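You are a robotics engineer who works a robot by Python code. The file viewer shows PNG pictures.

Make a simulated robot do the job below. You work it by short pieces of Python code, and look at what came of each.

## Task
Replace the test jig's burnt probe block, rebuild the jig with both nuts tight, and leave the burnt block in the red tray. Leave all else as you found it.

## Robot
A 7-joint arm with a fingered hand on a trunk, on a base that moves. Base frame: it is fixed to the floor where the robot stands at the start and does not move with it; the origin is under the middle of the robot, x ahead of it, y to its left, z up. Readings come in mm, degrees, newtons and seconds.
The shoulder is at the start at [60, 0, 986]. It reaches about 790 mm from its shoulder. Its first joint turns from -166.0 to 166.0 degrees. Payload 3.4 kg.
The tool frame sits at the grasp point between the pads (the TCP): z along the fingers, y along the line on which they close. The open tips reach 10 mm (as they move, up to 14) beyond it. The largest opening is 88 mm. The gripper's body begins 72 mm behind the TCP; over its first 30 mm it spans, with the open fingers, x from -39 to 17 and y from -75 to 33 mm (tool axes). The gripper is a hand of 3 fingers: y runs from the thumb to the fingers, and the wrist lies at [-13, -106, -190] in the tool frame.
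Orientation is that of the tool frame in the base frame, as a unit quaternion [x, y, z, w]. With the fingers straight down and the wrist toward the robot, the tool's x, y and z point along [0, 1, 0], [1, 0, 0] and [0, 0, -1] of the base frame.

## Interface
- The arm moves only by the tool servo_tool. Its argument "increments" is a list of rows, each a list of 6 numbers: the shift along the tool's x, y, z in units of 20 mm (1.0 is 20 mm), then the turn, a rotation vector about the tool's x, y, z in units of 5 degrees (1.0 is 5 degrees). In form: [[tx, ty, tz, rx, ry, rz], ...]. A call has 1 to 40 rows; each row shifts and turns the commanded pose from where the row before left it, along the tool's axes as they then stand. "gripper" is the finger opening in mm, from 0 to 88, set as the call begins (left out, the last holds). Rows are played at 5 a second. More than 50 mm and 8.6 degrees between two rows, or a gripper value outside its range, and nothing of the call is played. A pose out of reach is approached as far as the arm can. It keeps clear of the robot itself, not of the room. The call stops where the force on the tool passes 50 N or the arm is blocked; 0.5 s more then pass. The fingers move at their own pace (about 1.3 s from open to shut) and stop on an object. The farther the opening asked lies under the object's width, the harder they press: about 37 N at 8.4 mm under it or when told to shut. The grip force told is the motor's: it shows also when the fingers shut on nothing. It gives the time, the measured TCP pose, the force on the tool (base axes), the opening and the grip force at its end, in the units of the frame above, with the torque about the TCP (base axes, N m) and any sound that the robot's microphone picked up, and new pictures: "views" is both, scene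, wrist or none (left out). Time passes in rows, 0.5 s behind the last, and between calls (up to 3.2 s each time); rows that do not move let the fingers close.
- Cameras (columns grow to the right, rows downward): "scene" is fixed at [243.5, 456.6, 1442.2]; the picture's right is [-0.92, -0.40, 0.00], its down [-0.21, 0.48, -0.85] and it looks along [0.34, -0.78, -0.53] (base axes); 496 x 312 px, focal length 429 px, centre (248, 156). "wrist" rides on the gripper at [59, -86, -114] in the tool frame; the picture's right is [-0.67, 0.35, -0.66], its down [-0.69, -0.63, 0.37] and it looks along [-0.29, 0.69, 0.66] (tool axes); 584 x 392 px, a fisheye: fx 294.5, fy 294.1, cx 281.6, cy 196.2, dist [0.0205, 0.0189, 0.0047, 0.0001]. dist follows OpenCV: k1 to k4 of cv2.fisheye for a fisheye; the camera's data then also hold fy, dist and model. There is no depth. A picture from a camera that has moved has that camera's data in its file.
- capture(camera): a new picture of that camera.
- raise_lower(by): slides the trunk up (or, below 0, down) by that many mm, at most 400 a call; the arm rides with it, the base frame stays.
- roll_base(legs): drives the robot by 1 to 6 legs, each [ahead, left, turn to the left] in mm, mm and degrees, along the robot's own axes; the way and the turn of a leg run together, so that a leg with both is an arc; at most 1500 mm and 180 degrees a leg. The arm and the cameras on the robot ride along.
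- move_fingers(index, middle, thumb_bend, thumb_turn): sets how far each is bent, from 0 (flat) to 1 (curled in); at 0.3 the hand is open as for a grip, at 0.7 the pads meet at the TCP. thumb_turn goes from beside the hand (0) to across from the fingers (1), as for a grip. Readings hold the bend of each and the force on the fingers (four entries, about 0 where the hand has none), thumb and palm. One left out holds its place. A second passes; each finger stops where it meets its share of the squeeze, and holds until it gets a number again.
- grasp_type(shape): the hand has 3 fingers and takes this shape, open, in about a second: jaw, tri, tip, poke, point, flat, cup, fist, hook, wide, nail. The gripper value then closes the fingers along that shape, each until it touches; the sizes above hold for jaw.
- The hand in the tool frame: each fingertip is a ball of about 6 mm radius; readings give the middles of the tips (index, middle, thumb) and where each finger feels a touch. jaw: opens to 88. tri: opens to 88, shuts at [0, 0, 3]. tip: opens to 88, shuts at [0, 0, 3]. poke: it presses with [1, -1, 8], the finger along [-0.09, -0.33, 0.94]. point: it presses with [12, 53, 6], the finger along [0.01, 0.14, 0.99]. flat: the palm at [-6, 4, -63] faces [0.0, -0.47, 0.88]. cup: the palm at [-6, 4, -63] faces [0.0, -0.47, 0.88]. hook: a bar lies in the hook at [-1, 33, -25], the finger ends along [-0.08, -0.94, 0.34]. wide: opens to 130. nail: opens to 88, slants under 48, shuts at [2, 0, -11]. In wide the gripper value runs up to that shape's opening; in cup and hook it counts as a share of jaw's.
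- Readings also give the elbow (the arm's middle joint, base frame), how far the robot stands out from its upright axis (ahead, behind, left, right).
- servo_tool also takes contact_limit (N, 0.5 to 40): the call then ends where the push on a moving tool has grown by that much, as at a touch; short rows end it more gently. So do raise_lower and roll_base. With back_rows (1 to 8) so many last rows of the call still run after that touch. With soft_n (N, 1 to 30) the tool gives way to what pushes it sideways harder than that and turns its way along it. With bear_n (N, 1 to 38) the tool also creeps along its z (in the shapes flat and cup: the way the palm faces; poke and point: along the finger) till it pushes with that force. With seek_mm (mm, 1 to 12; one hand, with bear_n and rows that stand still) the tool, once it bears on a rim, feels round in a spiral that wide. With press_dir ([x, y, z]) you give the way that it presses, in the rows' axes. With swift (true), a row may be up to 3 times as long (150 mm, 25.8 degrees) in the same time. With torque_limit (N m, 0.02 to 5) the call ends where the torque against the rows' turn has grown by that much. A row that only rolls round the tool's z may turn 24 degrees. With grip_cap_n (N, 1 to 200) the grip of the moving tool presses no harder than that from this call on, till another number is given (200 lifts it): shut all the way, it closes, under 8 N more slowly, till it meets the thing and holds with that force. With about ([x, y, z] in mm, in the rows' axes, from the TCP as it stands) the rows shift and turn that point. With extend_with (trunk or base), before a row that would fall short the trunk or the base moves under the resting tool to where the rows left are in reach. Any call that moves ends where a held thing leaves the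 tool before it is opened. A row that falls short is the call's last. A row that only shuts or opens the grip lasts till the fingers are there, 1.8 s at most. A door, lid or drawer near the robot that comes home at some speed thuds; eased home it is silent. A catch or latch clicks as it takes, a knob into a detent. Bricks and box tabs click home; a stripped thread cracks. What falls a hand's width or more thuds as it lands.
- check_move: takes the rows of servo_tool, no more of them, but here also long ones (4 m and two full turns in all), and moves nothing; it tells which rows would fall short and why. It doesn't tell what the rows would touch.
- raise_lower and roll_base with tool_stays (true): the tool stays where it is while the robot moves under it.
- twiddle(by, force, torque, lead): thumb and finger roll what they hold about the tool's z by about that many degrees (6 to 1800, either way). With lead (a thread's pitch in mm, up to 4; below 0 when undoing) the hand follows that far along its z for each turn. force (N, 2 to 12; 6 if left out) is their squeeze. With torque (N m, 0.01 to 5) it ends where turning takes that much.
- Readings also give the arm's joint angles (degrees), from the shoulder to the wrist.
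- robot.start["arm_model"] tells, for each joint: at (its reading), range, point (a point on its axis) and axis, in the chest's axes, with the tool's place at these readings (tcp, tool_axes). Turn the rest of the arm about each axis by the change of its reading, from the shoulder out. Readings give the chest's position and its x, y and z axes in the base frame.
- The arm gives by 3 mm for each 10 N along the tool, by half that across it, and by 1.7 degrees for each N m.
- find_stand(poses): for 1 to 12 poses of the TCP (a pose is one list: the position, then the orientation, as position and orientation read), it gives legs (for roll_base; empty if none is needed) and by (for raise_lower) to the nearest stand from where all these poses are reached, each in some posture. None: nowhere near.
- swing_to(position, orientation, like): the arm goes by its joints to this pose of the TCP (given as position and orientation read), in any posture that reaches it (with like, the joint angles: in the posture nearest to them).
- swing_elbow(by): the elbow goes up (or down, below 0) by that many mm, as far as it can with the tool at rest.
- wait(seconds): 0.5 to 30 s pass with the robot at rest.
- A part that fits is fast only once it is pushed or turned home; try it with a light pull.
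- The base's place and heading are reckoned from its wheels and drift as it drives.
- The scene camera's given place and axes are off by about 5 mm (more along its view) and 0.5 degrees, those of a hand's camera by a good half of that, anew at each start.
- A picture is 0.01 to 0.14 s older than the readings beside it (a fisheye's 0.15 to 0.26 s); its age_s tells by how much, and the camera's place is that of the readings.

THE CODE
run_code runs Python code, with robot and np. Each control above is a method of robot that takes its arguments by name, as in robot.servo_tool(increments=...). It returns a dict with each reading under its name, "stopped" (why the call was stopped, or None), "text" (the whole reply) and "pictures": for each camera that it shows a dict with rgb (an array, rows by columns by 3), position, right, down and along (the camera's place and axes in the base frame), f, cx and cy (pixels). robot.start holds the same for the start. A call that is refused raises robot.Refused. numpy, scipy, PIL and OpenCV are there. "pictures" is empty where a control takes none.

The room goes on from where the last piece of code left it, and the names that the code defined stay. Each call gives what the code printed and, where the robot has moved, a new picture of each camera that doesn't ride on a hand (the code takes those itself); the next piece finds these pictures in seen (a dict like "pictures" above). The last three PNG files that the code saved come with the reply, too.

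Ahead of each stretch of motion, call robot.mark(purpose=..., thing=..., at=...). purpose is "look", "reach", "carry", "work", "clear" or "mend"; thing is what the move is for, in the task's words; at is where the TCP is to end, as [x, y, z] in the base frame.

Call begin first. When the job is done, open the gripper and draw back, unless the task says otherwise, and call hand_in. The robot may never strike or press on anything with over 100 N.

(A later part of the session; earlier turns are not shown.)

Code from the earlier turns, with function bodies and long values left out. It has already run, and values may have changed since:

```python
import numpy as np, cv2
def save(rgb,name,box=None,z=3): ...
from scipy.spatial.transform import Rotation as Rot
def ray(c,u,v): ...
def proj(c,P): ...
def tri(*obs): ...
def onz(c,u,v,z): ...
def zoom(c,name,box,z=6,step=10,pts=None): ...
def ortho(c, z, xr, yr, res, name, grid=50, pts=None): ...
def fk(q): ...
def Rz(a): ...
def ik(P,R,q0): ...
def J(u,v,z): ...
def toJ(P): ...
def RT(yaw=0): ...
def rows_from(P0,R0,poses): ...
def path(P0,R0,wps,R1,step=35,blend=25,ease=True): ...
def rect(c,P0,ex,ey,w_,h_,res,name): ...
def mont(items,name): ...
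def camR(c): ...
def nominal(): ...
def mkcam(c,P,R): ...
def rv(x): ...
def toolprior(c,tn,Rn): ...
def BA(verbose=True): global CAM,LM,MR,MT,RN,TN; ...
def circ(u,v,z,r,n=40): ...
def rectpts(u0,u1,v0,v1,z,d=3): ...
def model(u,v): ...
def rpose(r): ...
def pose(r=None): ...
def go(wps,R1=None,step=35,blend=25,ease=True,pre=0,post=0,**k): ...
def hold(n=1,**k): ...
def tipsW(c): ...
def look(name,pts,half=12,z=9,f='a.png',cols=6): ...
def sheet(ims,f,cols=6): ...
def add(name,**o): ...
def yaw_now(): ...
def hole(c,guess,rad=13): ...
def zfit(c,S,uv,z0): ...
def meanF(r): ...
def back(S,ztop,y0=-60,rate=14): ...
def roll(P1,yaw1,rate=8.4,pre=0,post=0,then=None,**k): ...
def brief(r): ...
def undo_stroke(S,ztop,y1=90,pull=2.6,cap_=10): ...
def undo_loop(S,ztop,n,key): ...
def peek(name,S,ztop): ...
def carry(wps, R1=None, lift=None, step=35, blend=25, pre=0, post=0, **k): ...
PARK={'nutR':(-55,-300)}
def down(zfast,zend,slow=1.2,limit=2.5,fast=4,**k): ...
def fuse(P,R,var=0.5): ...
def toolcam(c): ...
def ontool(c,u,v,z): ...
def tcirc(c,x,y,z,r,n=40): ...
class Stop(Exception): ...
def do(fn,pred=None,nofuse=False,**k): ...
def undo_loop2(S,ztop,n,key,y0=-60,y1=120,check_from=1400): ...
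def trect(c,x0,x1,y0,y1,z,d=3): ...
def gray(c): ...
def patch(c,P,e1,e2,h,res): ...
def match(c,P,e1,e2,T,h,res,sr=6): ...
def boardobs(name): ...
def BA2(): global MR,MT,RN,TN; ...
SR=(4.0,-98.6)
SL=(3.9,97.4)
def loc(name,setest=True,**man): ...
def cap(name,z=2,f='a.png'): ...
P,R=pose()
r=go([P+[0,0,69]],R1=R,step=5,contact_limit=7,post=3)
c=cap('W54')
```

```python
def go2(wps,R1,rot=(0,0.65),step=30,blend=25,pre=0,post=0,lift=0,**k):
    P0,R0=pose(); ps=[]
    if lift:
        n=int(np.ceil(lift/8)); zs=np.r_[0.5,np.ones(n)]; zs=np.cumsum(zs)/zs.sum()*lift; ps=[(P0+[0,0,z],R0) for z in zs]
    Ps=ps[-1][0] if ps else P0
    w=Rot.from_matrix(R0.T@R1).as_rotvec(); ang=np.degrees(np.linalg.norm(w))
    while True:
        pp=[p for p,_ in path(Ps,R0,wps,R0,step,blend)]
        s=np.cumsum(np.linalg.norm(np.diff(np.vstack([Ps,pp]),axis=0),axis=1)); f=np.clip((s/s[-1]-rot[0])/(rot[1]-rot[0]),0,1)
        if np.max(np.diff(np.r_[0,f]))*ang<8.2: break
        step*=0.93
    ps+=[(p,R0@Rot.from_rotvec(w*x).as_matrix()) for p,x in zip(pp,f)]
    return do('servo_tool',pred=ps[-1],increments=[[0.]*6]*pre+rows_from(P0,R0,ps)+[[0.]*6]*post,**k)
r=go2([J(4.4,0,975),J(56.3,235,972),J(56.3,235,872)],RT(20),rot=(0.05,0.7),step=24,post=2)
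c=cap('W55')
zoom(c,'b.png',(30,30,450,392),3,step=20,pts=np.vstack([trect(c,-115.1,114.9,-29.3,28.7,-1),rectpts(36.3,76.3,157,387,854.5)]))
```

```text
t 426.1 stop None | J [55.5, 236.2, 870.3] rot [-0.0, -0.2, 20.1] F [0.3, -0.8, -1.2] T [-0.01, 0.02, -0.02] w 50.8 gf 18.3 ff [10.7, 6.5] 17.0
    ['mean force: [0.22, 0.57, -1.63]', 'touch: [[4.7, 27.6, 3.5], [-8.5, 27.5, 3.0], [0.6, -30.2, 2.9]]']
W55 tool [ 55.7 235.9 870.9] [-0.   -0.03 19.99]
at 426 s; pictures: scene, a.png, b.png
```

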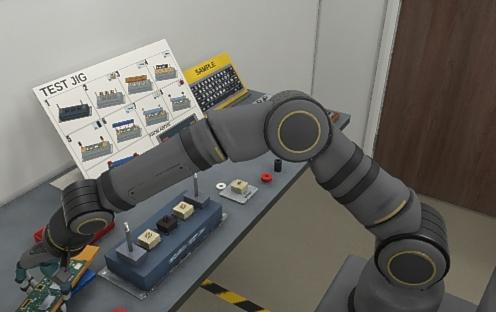

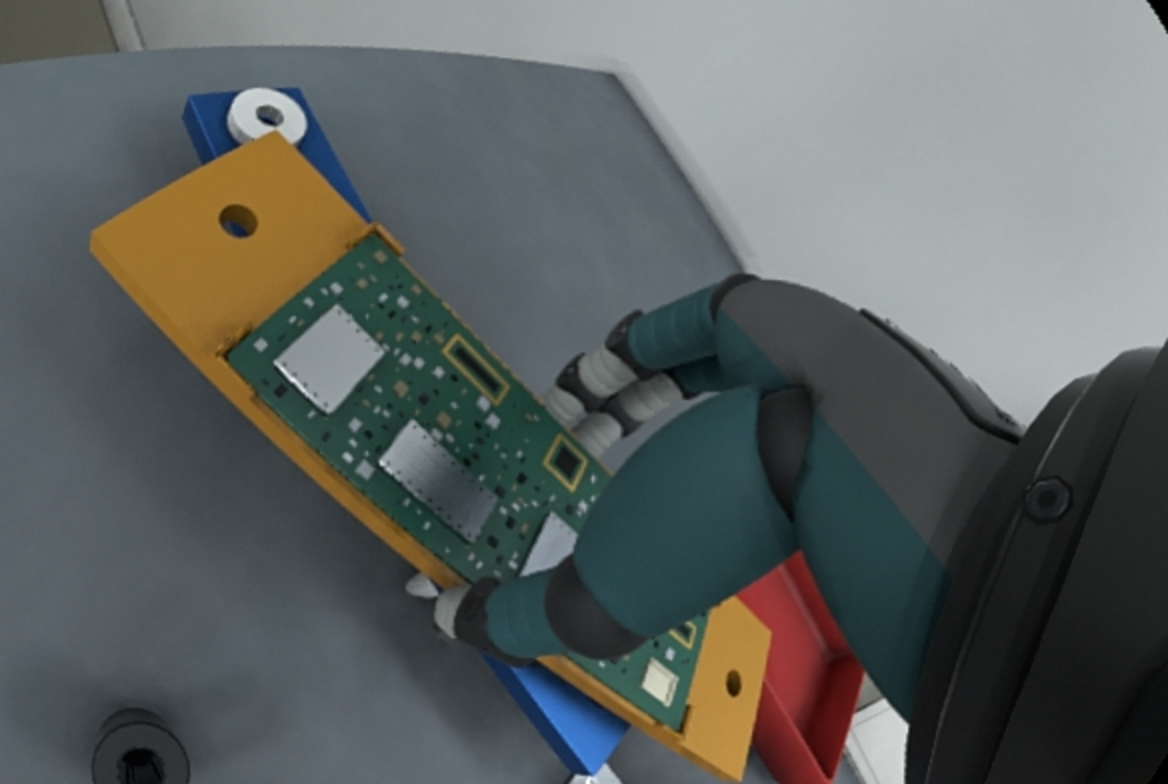

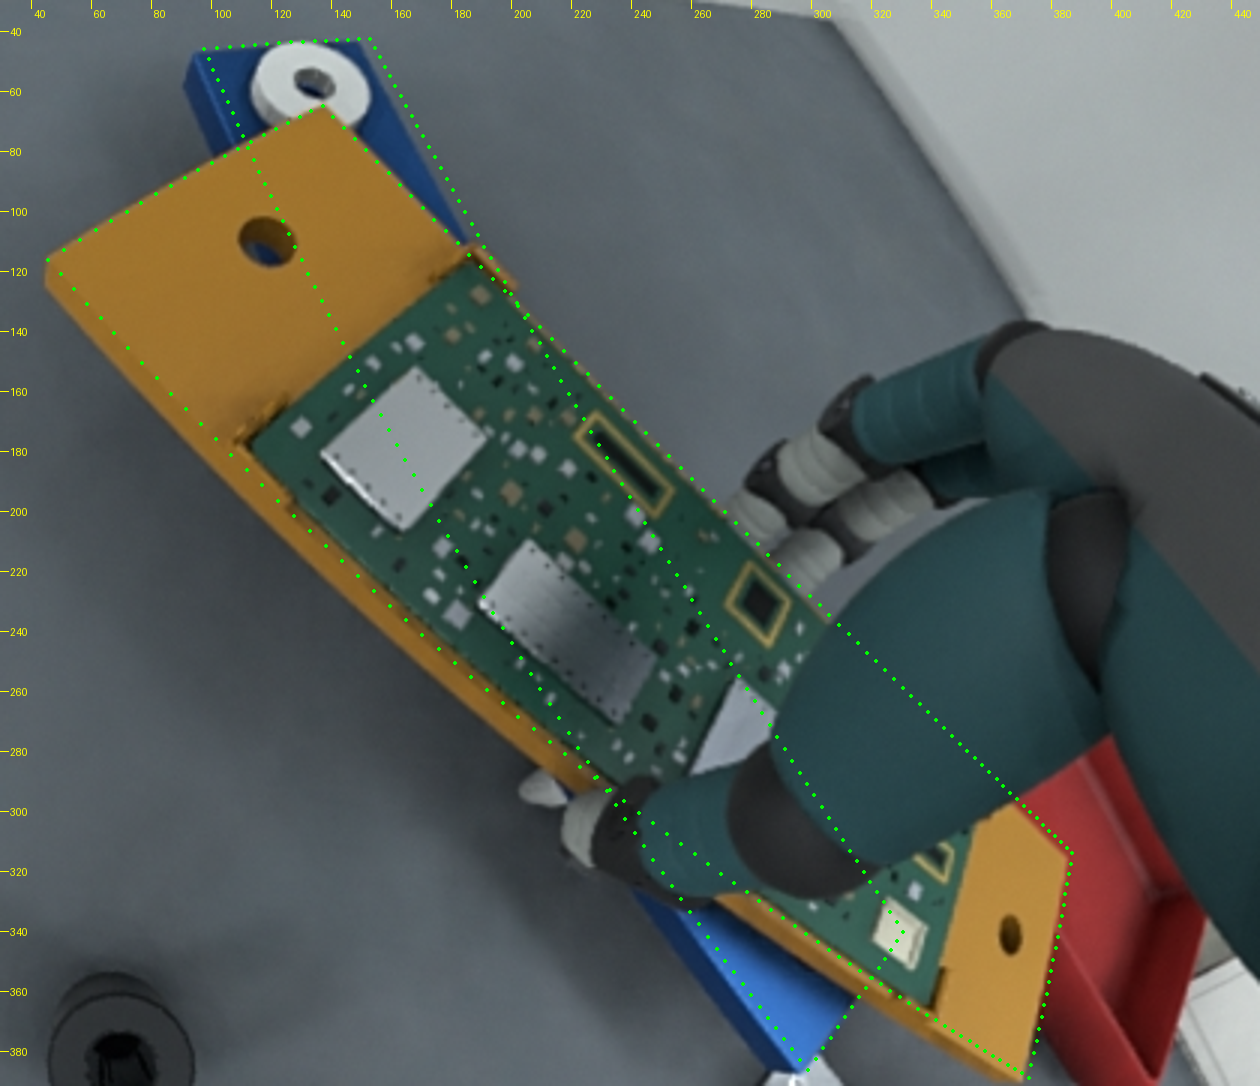

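```python
r=down(863,853,limit=2.2,slow=1.0)
r=hold(3,bear_n=1.0)
c=cap('W56')
zoom(c,'b.png',(30,30,450,392),3,step=20,pts=np.vstack([trect(c,-115.1,114.9,-29.3,28.7,-1),rectpts(36.3,76.3,157,387,854.5)]))
```

```text
t 428.0 stop stopped in row 7: the force on the tool changed by as much as was asked; the commanded pose now lies on the row's line, as far along as the tool got | J [56.1, 236.8, 862.1] rot [-0.0, -0.2, 20.1] F [-1.0, -0.3, -0.1] T [-0.02, -0.01, 0.01] w 50.6 gf 18.1 ff [10.5, 6.5] 17.2
    ['touch: [[4.5, 27.8, 2.9], [-8.7, 27.9, 2.7], [0.5, -29.7, 2.7]]', "stopped in row 7: the force on the tool changed by as much as was asked; the commanded pose now lies on the row's line, as far along as the tool got"]
t 428.8 stop None | J [56.3, 236.8, 862.1] rot [-0.0, -0.2, 20.1] F [-0.2, 0.0, -0.1] T [-0.03, 0.03, -0.03] w 50.6 gf 18.1 ff [10.6, 6.4] 17.1
    ['mean force: [-0.46, -0.28, -0.2]', 'touch: [[5.5, 28.2, 3.1], [-8.9, 28.2, 3.9], [0.7, -30.4, 3.8]]']
W56 tool [ 56.2 236.3 862.4] [ 0.   -0.07 19.99]
at 429 s; pictures: scene, a.png, b.png
```

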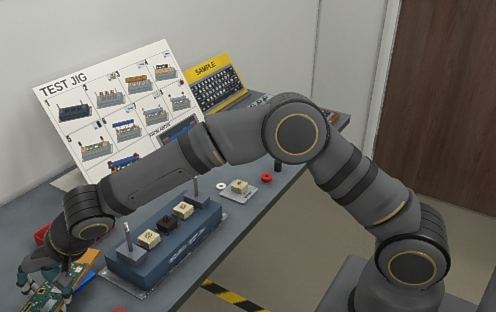

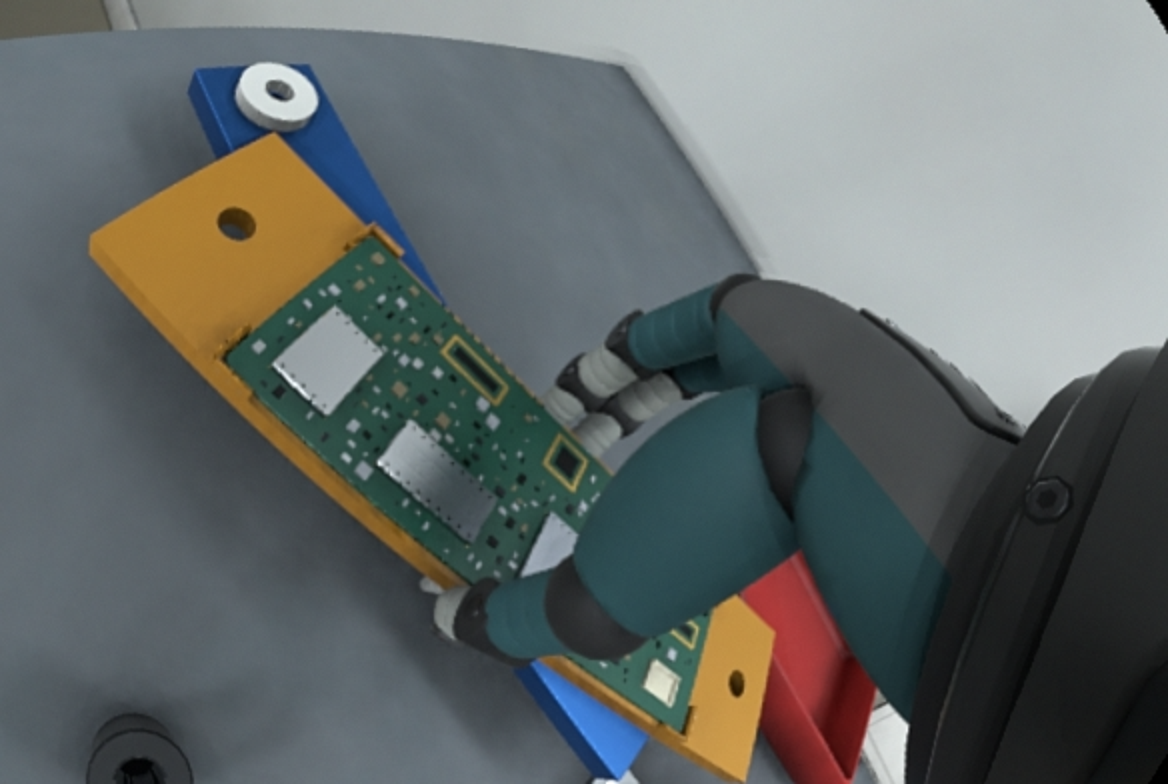

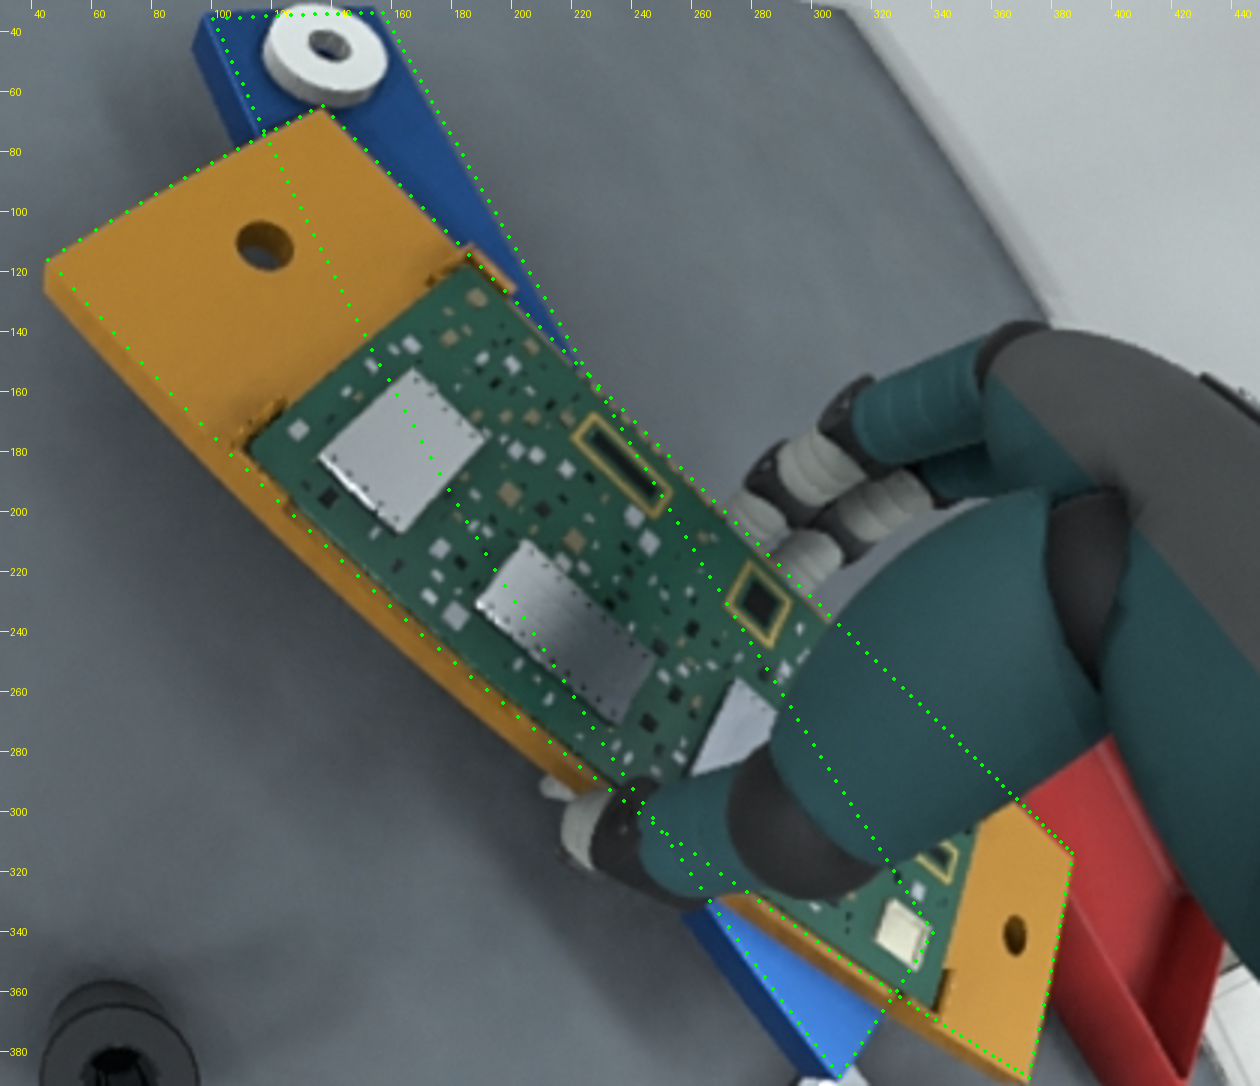

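```python
P,R=pose()
r=go([P+[0,0,-0.6]],R1=R)
robot.mark(purpose='clear',thing="test jig's orange plate with circuit board",at=J(56,236,862).round(1).tolist())
r=hold(3,gripper=72)
c=cap('W57'); PARK['plate']=toJ(pose()[0]); print(PARK['plate'])
robot.mark(purpose='reach',thing="burnt probe block",at=J(4,0,875).round(1).tolist())
r=go2([J(50,220,978),J(4,30,985),J(4,0,950),J(4,0,905)],RT(0),rot=(0.15,0.7),lift=16,step=36,post=2)
c=cap('W58',f='b.png')
zoom(c,'c.png',(140,200,310,360),7)
```

```text
t 429.1 stop None | J [56.3, 236.8, 862.1] rot [-0.0, -0.2, 20.1] F [-0.2, 0.7, 0.4] T [0.0, 0.0, 0.03] w 50.6 gf 17.8 ff [10.6, 6.4] 17.2
    ['touch: [[5.4, 28.2, 2.9], [-9.1, 27.9, 2.9], [0.7, -30.5, 3.1]]']
t 430.7 stop None | J [57.0, 236.8, 861.1] rot [-0.0, -0.2, 20.1] F [-0.4, 0.2, 0.2] T [0.0, 0.0, 0.02] w 73.0 gf 0.0 ff [0.1, 0.1] 0.1
    ['mean force: [0.04, 0.12, -0.12]']
W57 tool [ 56.5 236.2 861.7] [ 0.01 -0.1  20.  ]
[ 56.5 236.2 861.7]
t 434.4 stop None | J [4.0, 0.3, 904.2] rot [0.1, -0.1, -0.3] F [-0.2, 0.2, -0.4] T [-0.01, 0.0, 0.03] w 72.9 gf 0.1 ff [0.1, 0.0] 0.0
    ['mean force: [0.46, -0.1, -0.61]']
W58 tool [  3.9  -0.1 904.1] [ 0.02 -0.02 -0.06]
W58 loc n 13 d [-0.94 -1.04  1.55  0.05 -0.15 -0.14] sd [0.59 0.44 0.55] rms 0.06 -> [  3.1  -1.2 905.6] [ 0.07 -0.18 -0.21]
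at 434 s; pictures: scene, a.png, b.png, c.png
```

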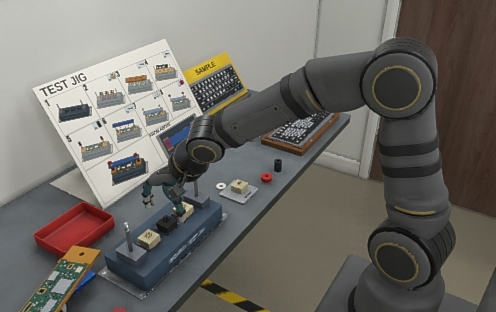

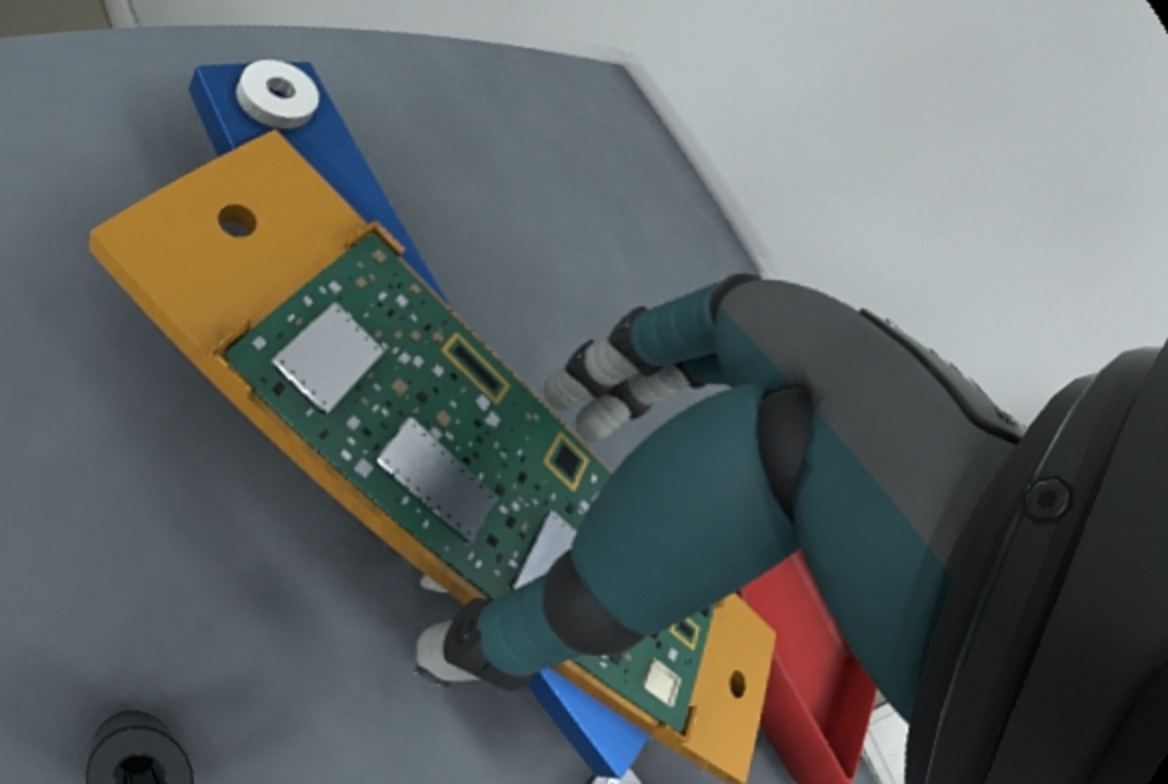

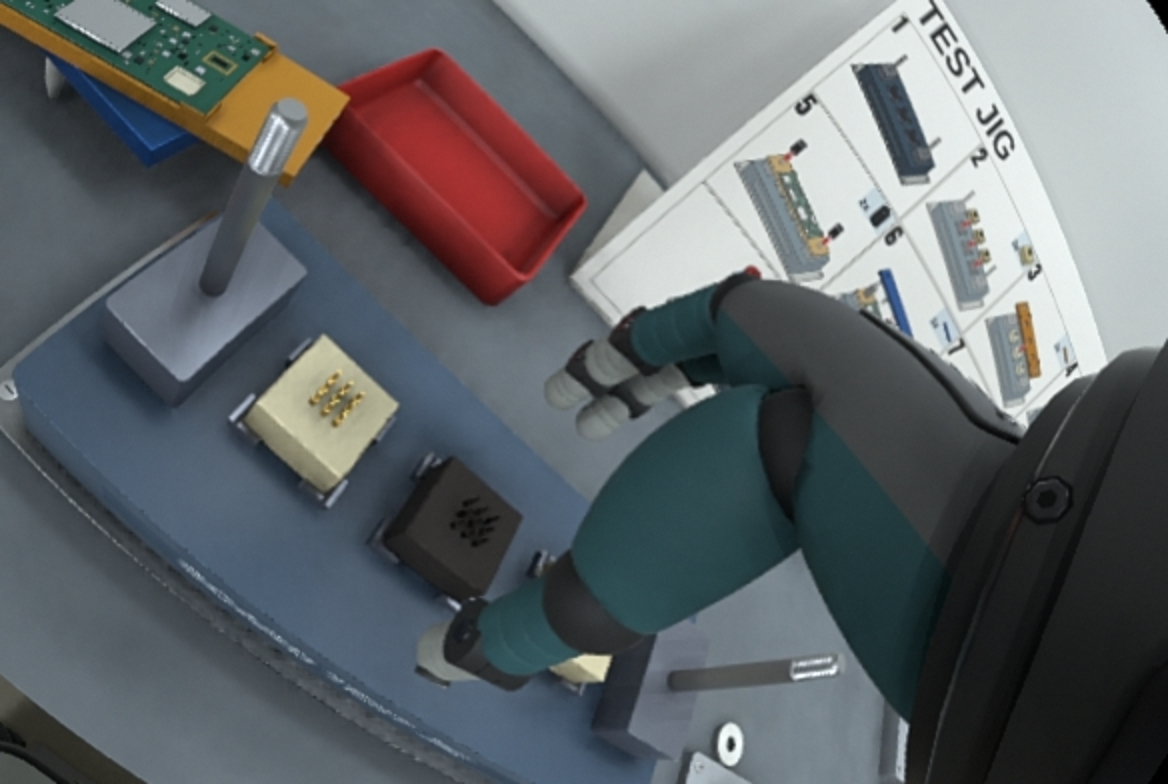

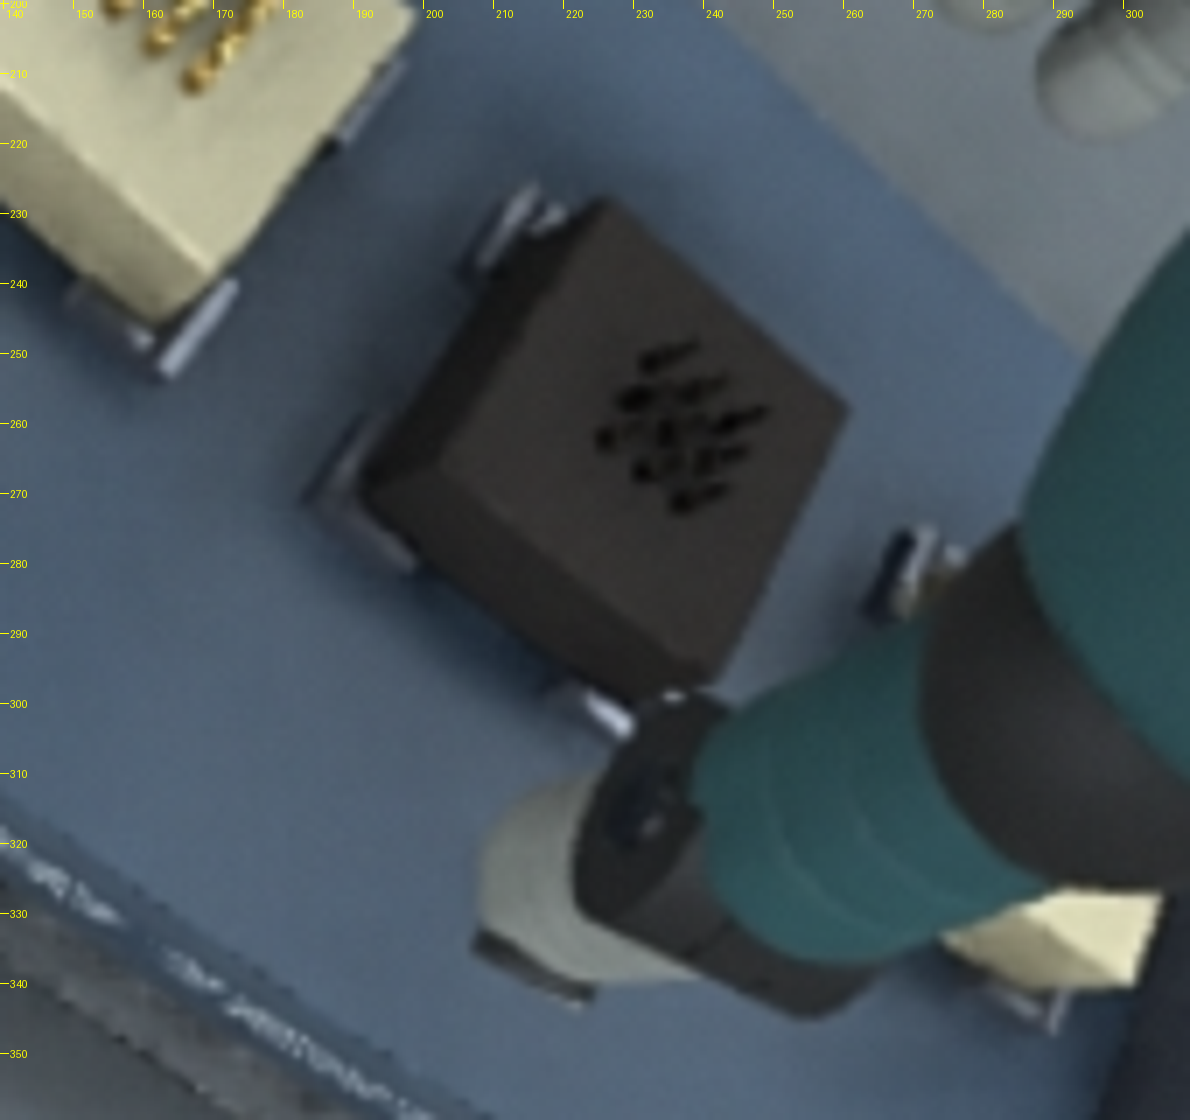

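```python
zoom(CAM['W58'],'a.png',(105,160,210,260),11)
zoom(CAM['W15'],'b.png',(140,65,245,165),11)
mont([(CAM['W6'],(0,300,60,385),9),(CAM['W58'],(455,90,505,160),10)],'c.png')
c=CAM['W58']
for z in (876,878,880):
    print(z,[toJ(onz(c,*uv,z))[:2].tolist() for uv in((226.5,227.5),(261,258),(241,297.5),(202,265))])
print([toJ(onz(c,191,269.5,z)).tolist() for z in(859,860,861,862)])
```

```text
876 [[19.3, 13.2], [19.4, -16.5], [-11.0, -16.5], [-10.3, 13.3]]
878 [[17.9, 13.8], [17.9, -15.5], [-11.9, -15.5], [-11.3, 13.9]]
880 [[16.5, 14.3], [16.5, -14.5], [-12.9, -14.6], [-12.2, 14.5]]
[[-9.1, 12.8, 859.0], [-9.5, 13.0, 860.0], [-10.0, 13.3, 861.0], [-10.4, 13.5, 862.0]]
at 434 s; pictures: a.png, b.png, c.png
```

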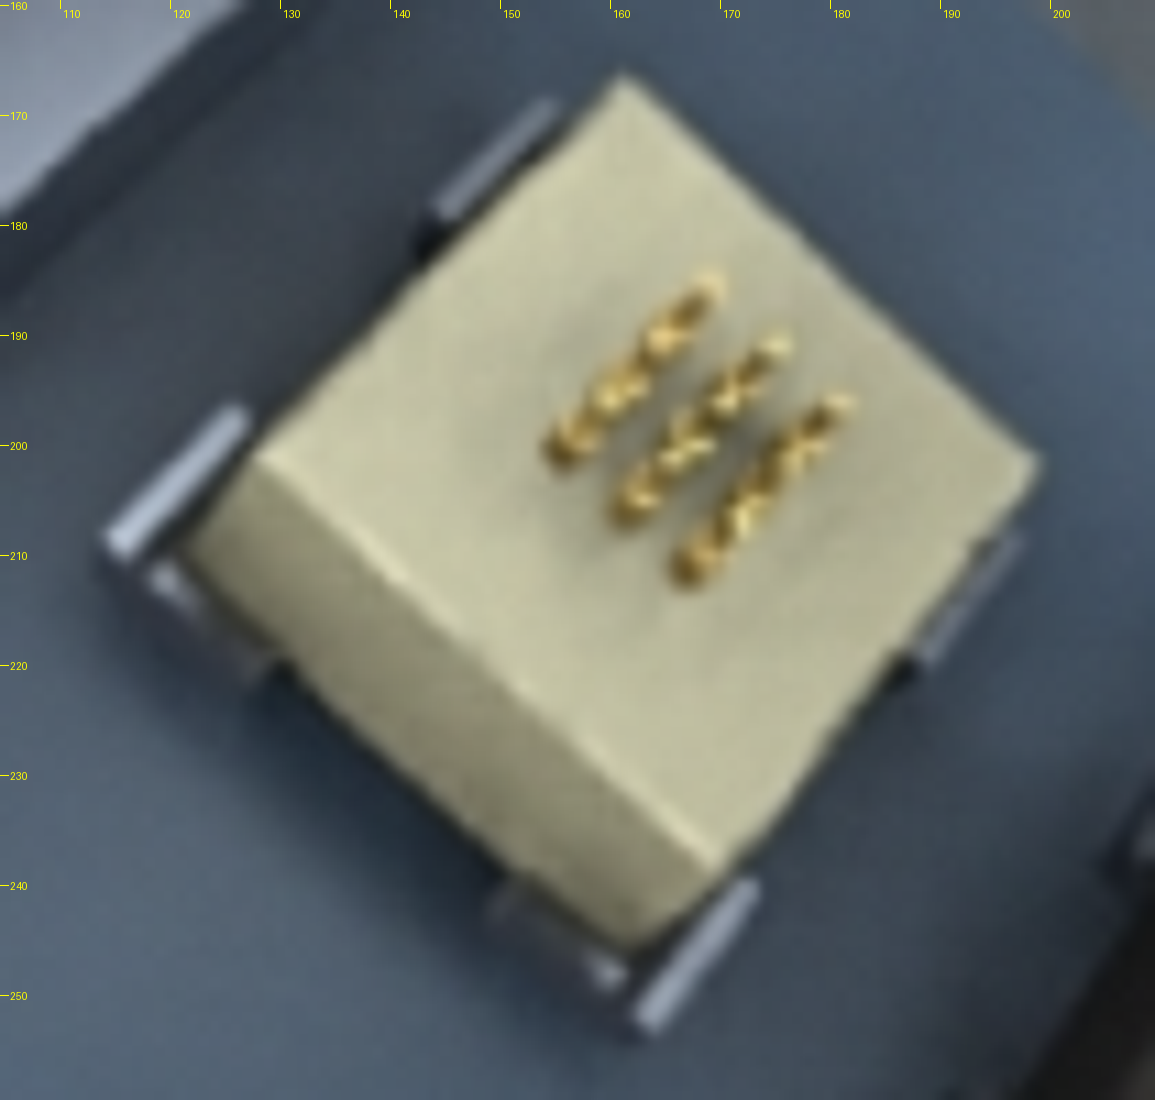

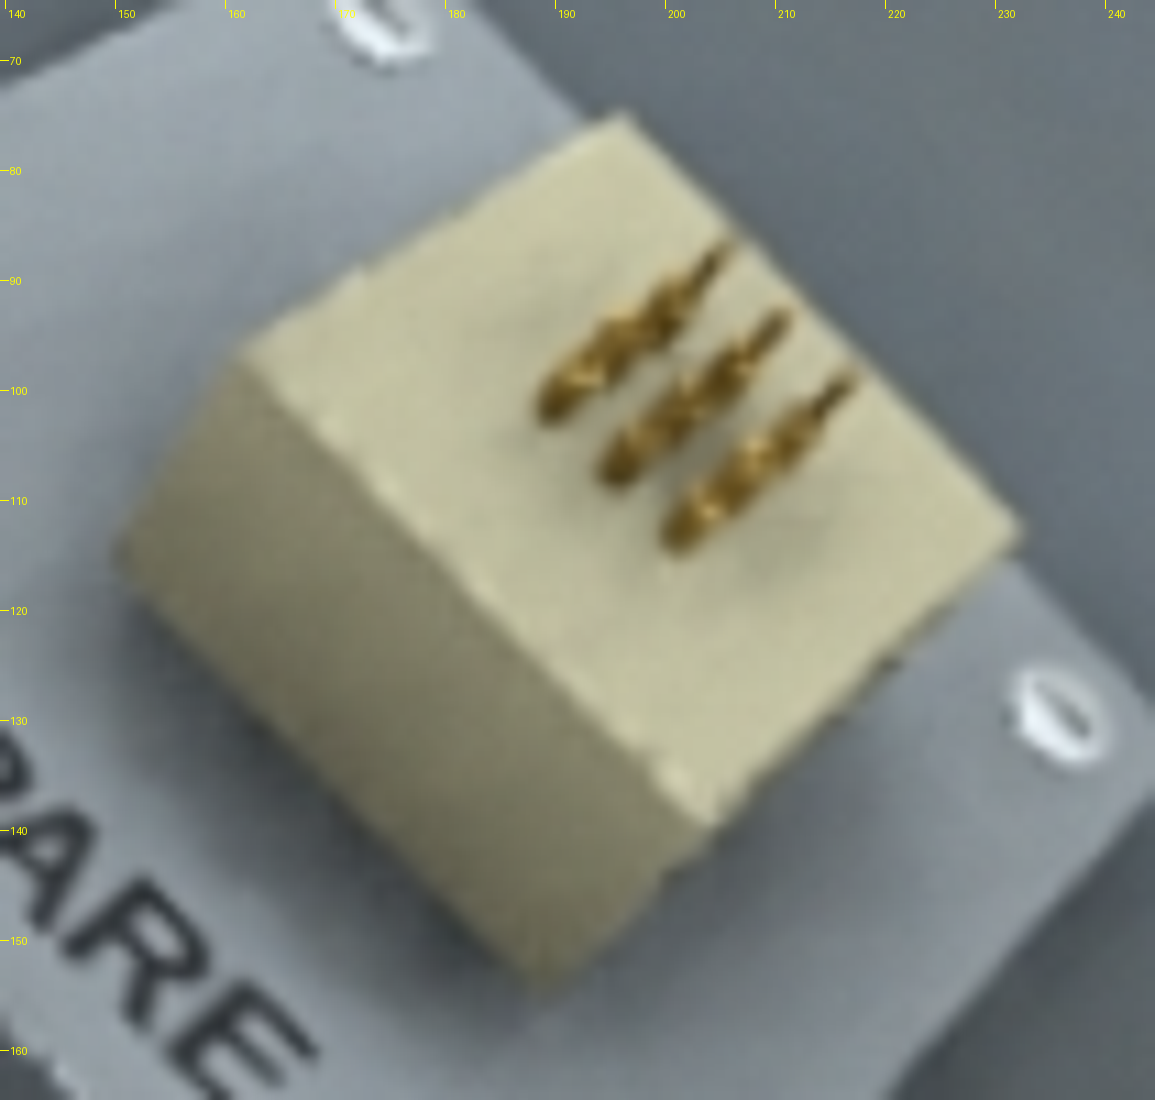

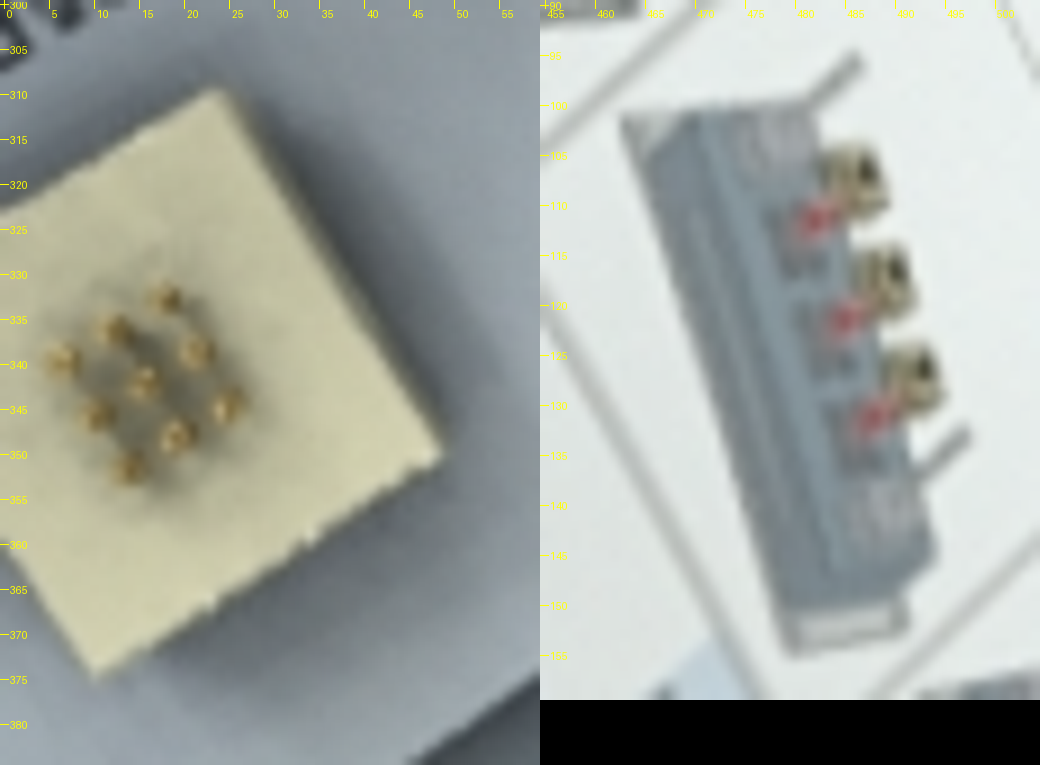

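```python
c=CAM['W15']
for z in(842.5,843.5,844.5): print(z,[toJ(onz(c,*uv,z))[:2].tolist() for uv in((195.8,74.3),(232.5,112.5),(204,139.5),(160.7,96.5))])
print([toJ(onz(c,*uv,825.5))[:2].tolist() for uv in((150,115.5),(189,155))], [toJ(onz(CAM['W6'],*uv,843.5))[:2].tolist() for uv in((23.5,308.7),(49,350.3),(10,375.5))])
print('tray',[toJ(onz(CAM['W58'],*uv,850))[:2].tolist() for uv in((218,24),(292,101),(261,139),(168,45))])
r=go([J(4.0,0.6,875.6)],gripper=46,step=9,post=1)
r=hold(3,gripper=15,grip_cap_n=14); print(r['fingertips'])
c=cap('W59')
zoom(c,'b.png',(200,190,320,310),8,pts=np.vstack([rectpts(-11,19,-16.3,13.7,876.5),tipsW(c)]))
```

```text
842.5 [[-7.3, -209.7], [-7.6, -239.9], [-37.9, -240.3], [-38.5, -210.1]]
843.5 [[-8.6, -210.0], [-8.8, -239.9], [-38.9, -240.4], [-39.4, -210.4]]
844.5 [[-9.8, -210.3], [-10.1, -240.0], [-39.8, -240.4], [-40.4, -210.8]]
[[-37.3, -210.2], [-37.3, -240.1]] [[-39.2, -211.1], [-8.6, -211.1], [-8.8, -241.1]]
tray [[227.1, 151.3], [226.7, 25.4], [134.8, 25.2], [134.4, 149.0]]
t 436.3 stop None | J [2.5, 1.4, 874.5] rot [-0.1, 0.3, 0.1] F [0.1, 0.1, -0.1] T [0.0, 0.01, 0.01] w 45.4 gf 0.0 ff [0.0, 0.0] 0.1
t 437.7 stop None | J [5.4, 0.9, 872.8] rot [-0.1, 0.3, 0.3] F [2.5, 0.7, 0.5] T [0.02, -0.03, 0.03] w 25.7 gf 14.0 ff [8.6, 5.5] 12.7
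    ['mean force: [0.92, 0.33, 0.27]', 'touch: [[4.7, 14.7, 3.4], [-11.0, 16.1, 6.7], [-0.2, -15.1, 2.1]]']
[[4.9, 18.2, 2.6], [-9.4, 19.0, 3.7], [0.0, -18.3, 1.6]]
W59 tool [  4.4   0.9 874.1] [-0.05  0.12  0.09]
W59 loc n 14 d [ 0.99  0.5  -0.6  -0.06  0.09  0.17] sd [0.59 0.42 0.42] rms 0.07 -> [  5.3   1.5 873.5] [-0.1   0.21  0.26]
at 438 s; pictures: scene, a.png, b.png
```

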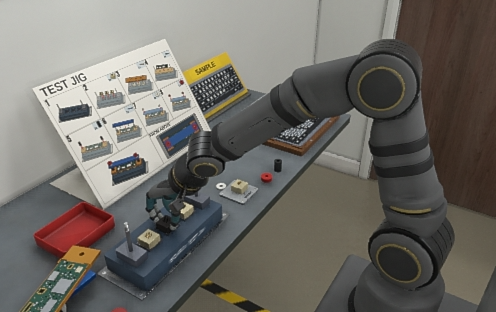

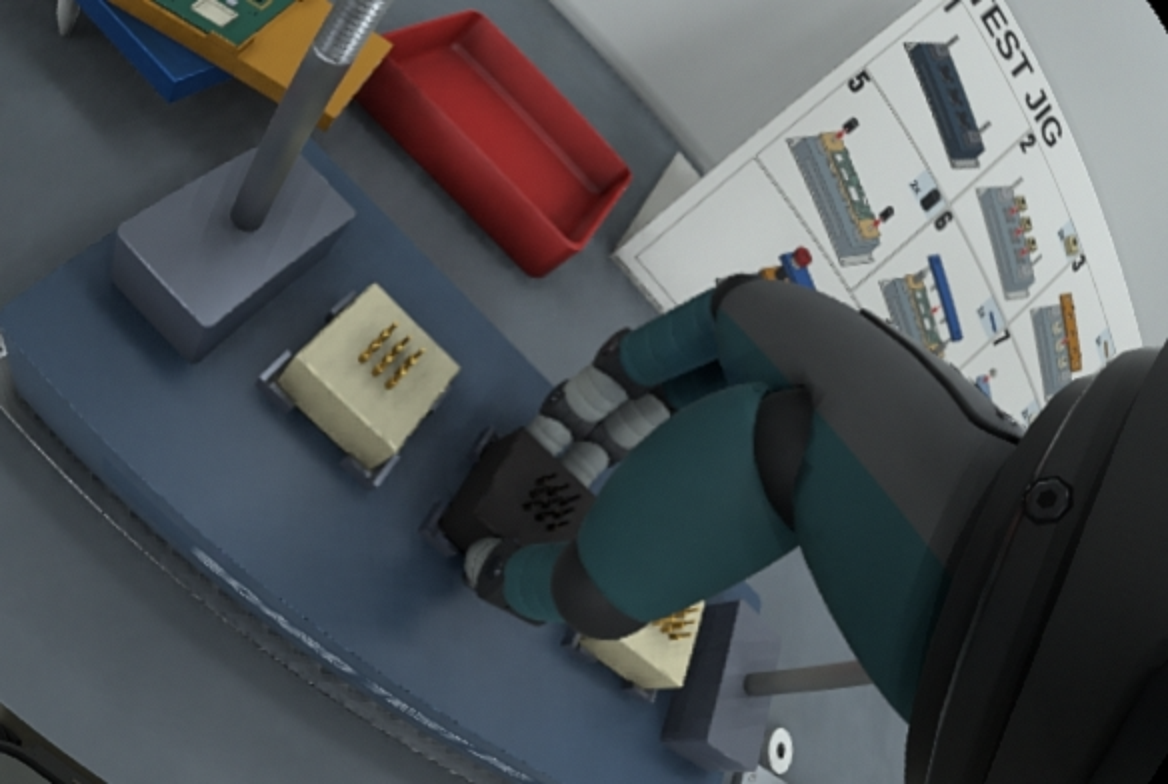

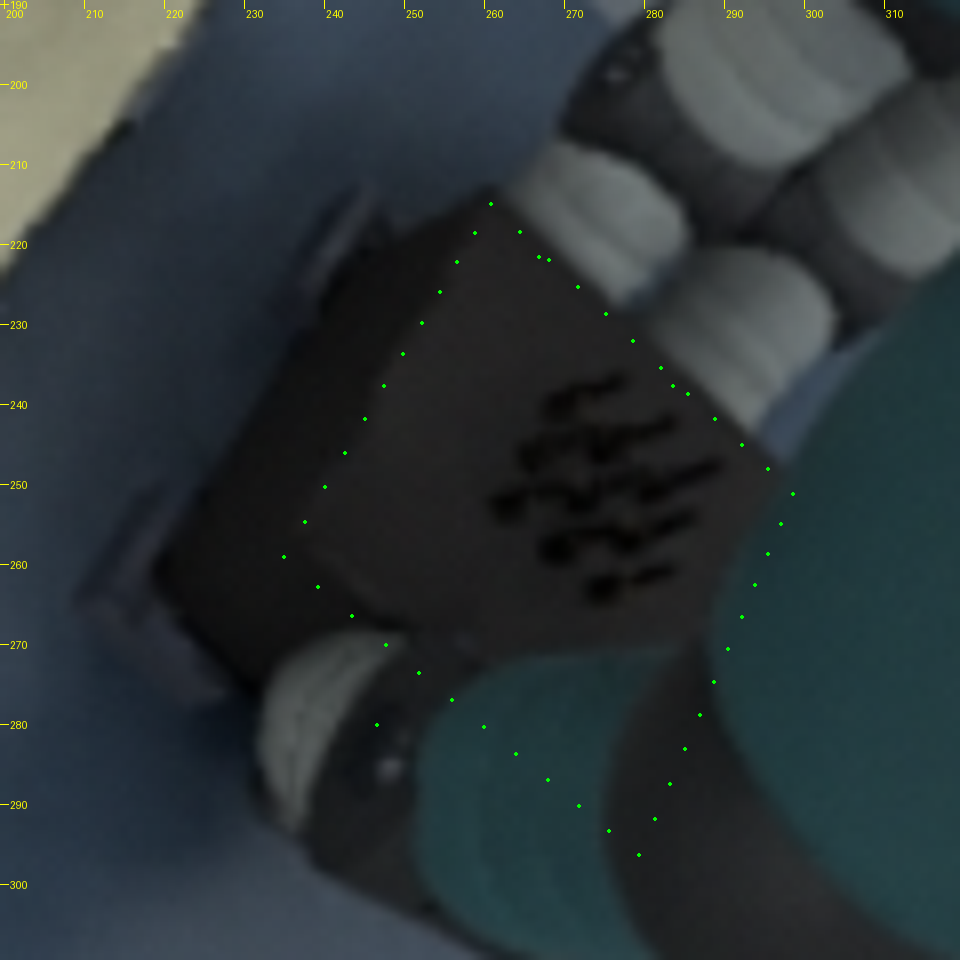

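```python
robot.mark(purpose='carry',thing="burnt probe block",at=J(178,80,838).round(1).tolist())
P,R=pose()
r=go([P+[0,0,14]],R1=R,step=4,contact_limit=8)
assert not r['stopped']
r=go([J(10,2,915),J(178,80,905),J(178,80,850)],step=28,post=1)
c=cap('W60')
```

```text
t 439.5 stop None | J [2.9, 1.2, 888.5] rot [-0.1, 0.3, 0.2] F [0.3, 0.5, -1.1] T [0.03, 0.01, 0.01] w 25.2 gf 14.1 ff [8.1, 5.3] 13.3
    ['touch: [[5.0, 15.0, 3.0], [-9.1, 14.6, 2.7], [0.6, -15.8, 2.0]]']
t 442.5 stop None | J [177.7, 80.4, 850.9] rot [-0.1, 0.2, -0.3] F [0.8, 0.0, -0.8] T [0.0, -0.01, -0.02] w 25.2 gf 13.9 ff [8.1, 5.2] 13.1
    ['touch: [[5.3, 13.8, 3.4], [-9.6, 14.7, 2.6], [0.3, -14.8, 2.6]]']
W60 tool [178.1  80.  851. ] [-0.02  0.05 -0.06]
at 443 s; pictures: scene, a.png
```

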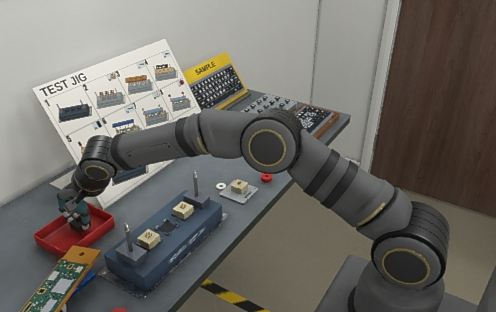

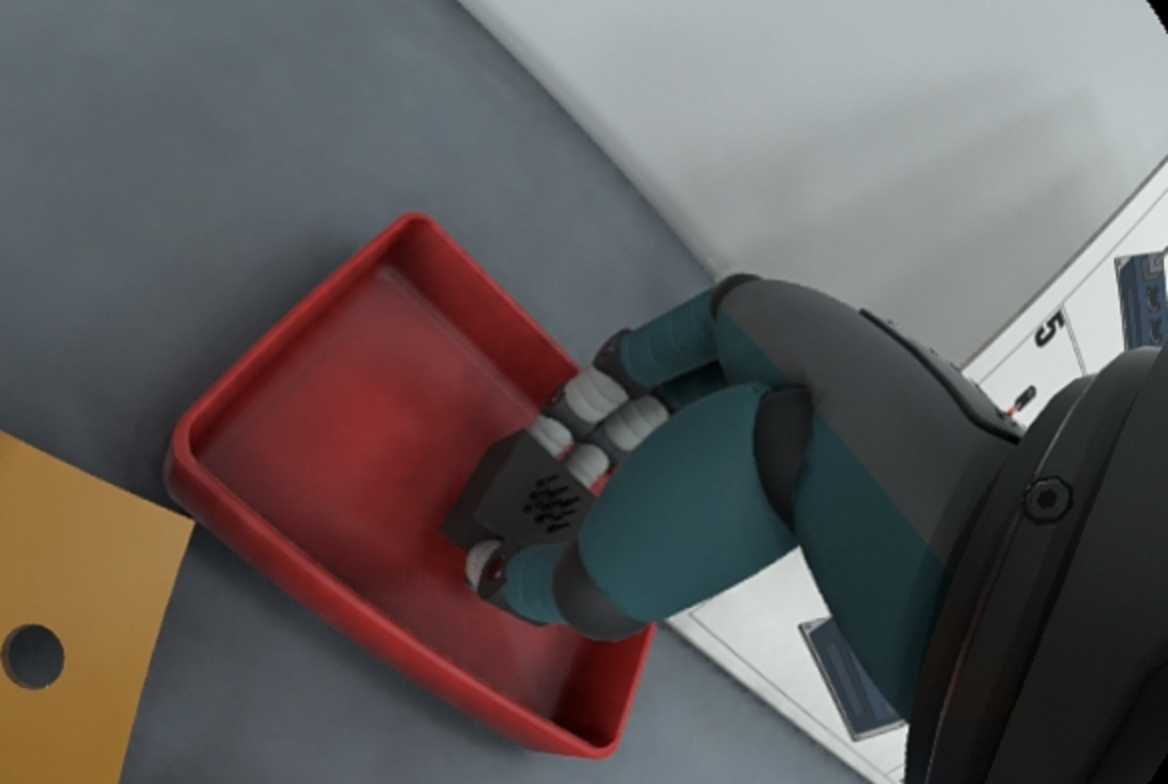

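```python
r=down(842,830,limit=2.5,slow=1.0)
assert r['stopped']
c=cap('W61',f=None)
robot.mark(purpose='reach',thing="spare probe block",at=J(-23.7,-223.2,842.5).round(1).tolist())
r=carry([J(170,70,915),J(90,-150,935),J(-23.7,-223.2,900),J(-23.7,-223.2,868)],lift=32,pre=2,post=3,gripper=44,step=36)
c=cap('W62')
zoom(c,'b.png',(180,205,310,335),8,pts=np.vstack([rectpts(-38.7,-8.7,-240.2,-210.2,843.5),tipsW(c)]))
```

```text
t 445.2 stop stopped in row 11: the force on the tool changed by as much as was asked; the commanded pose now lies on the row's line, as far along as the tool got | J [179.1, 79.4, 837.2] rot [-0.1, 0.2, -0.3] F [0.4, 0.4, 1.4] T [-0.03, -0.05, -0.02] w 25.6 gf 14.4 ff [8.7, 4.9] 13.1
    ['touch: [[4.5, 14.9, 3.2], [-8.4, 14.5, 3.9], [0.8, -15.7, 1.9]]', "stopped in row 11: the force on the tool changed by as much as was asked; the commanded pose now lies on the row's line, as far along as the tool got"]
W61 tool [178.7  79.6 837.5] [-0.02  0.1  -0.11]
t 451.3 stop None | J [-27.5, -224.0, 868.1] rot [0.1, 0.1, -0.2] F [0.7, 0.6, -0.6] T [0.0, -0.01, 0.02] w 43.8 gf 0.1 ff [0.0, 0.1] 0.0
    ['mean force: [-0.16, 0.19, -0.12]']
W62 tool [ -26.9 -223.6  867.9] [ 0.02  0.   -0.06]
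W62 loc n 9 d [-0.44 -0.16 -0.62  0.07 -0.   -0.06] sd [0.56 0.44 0.43] rms 0.06 -> [ -27.3 -223.9  867.2] [ 0.09 -0.   -0.12]
at 451 s; pictures: scene, a.png, b.png
```

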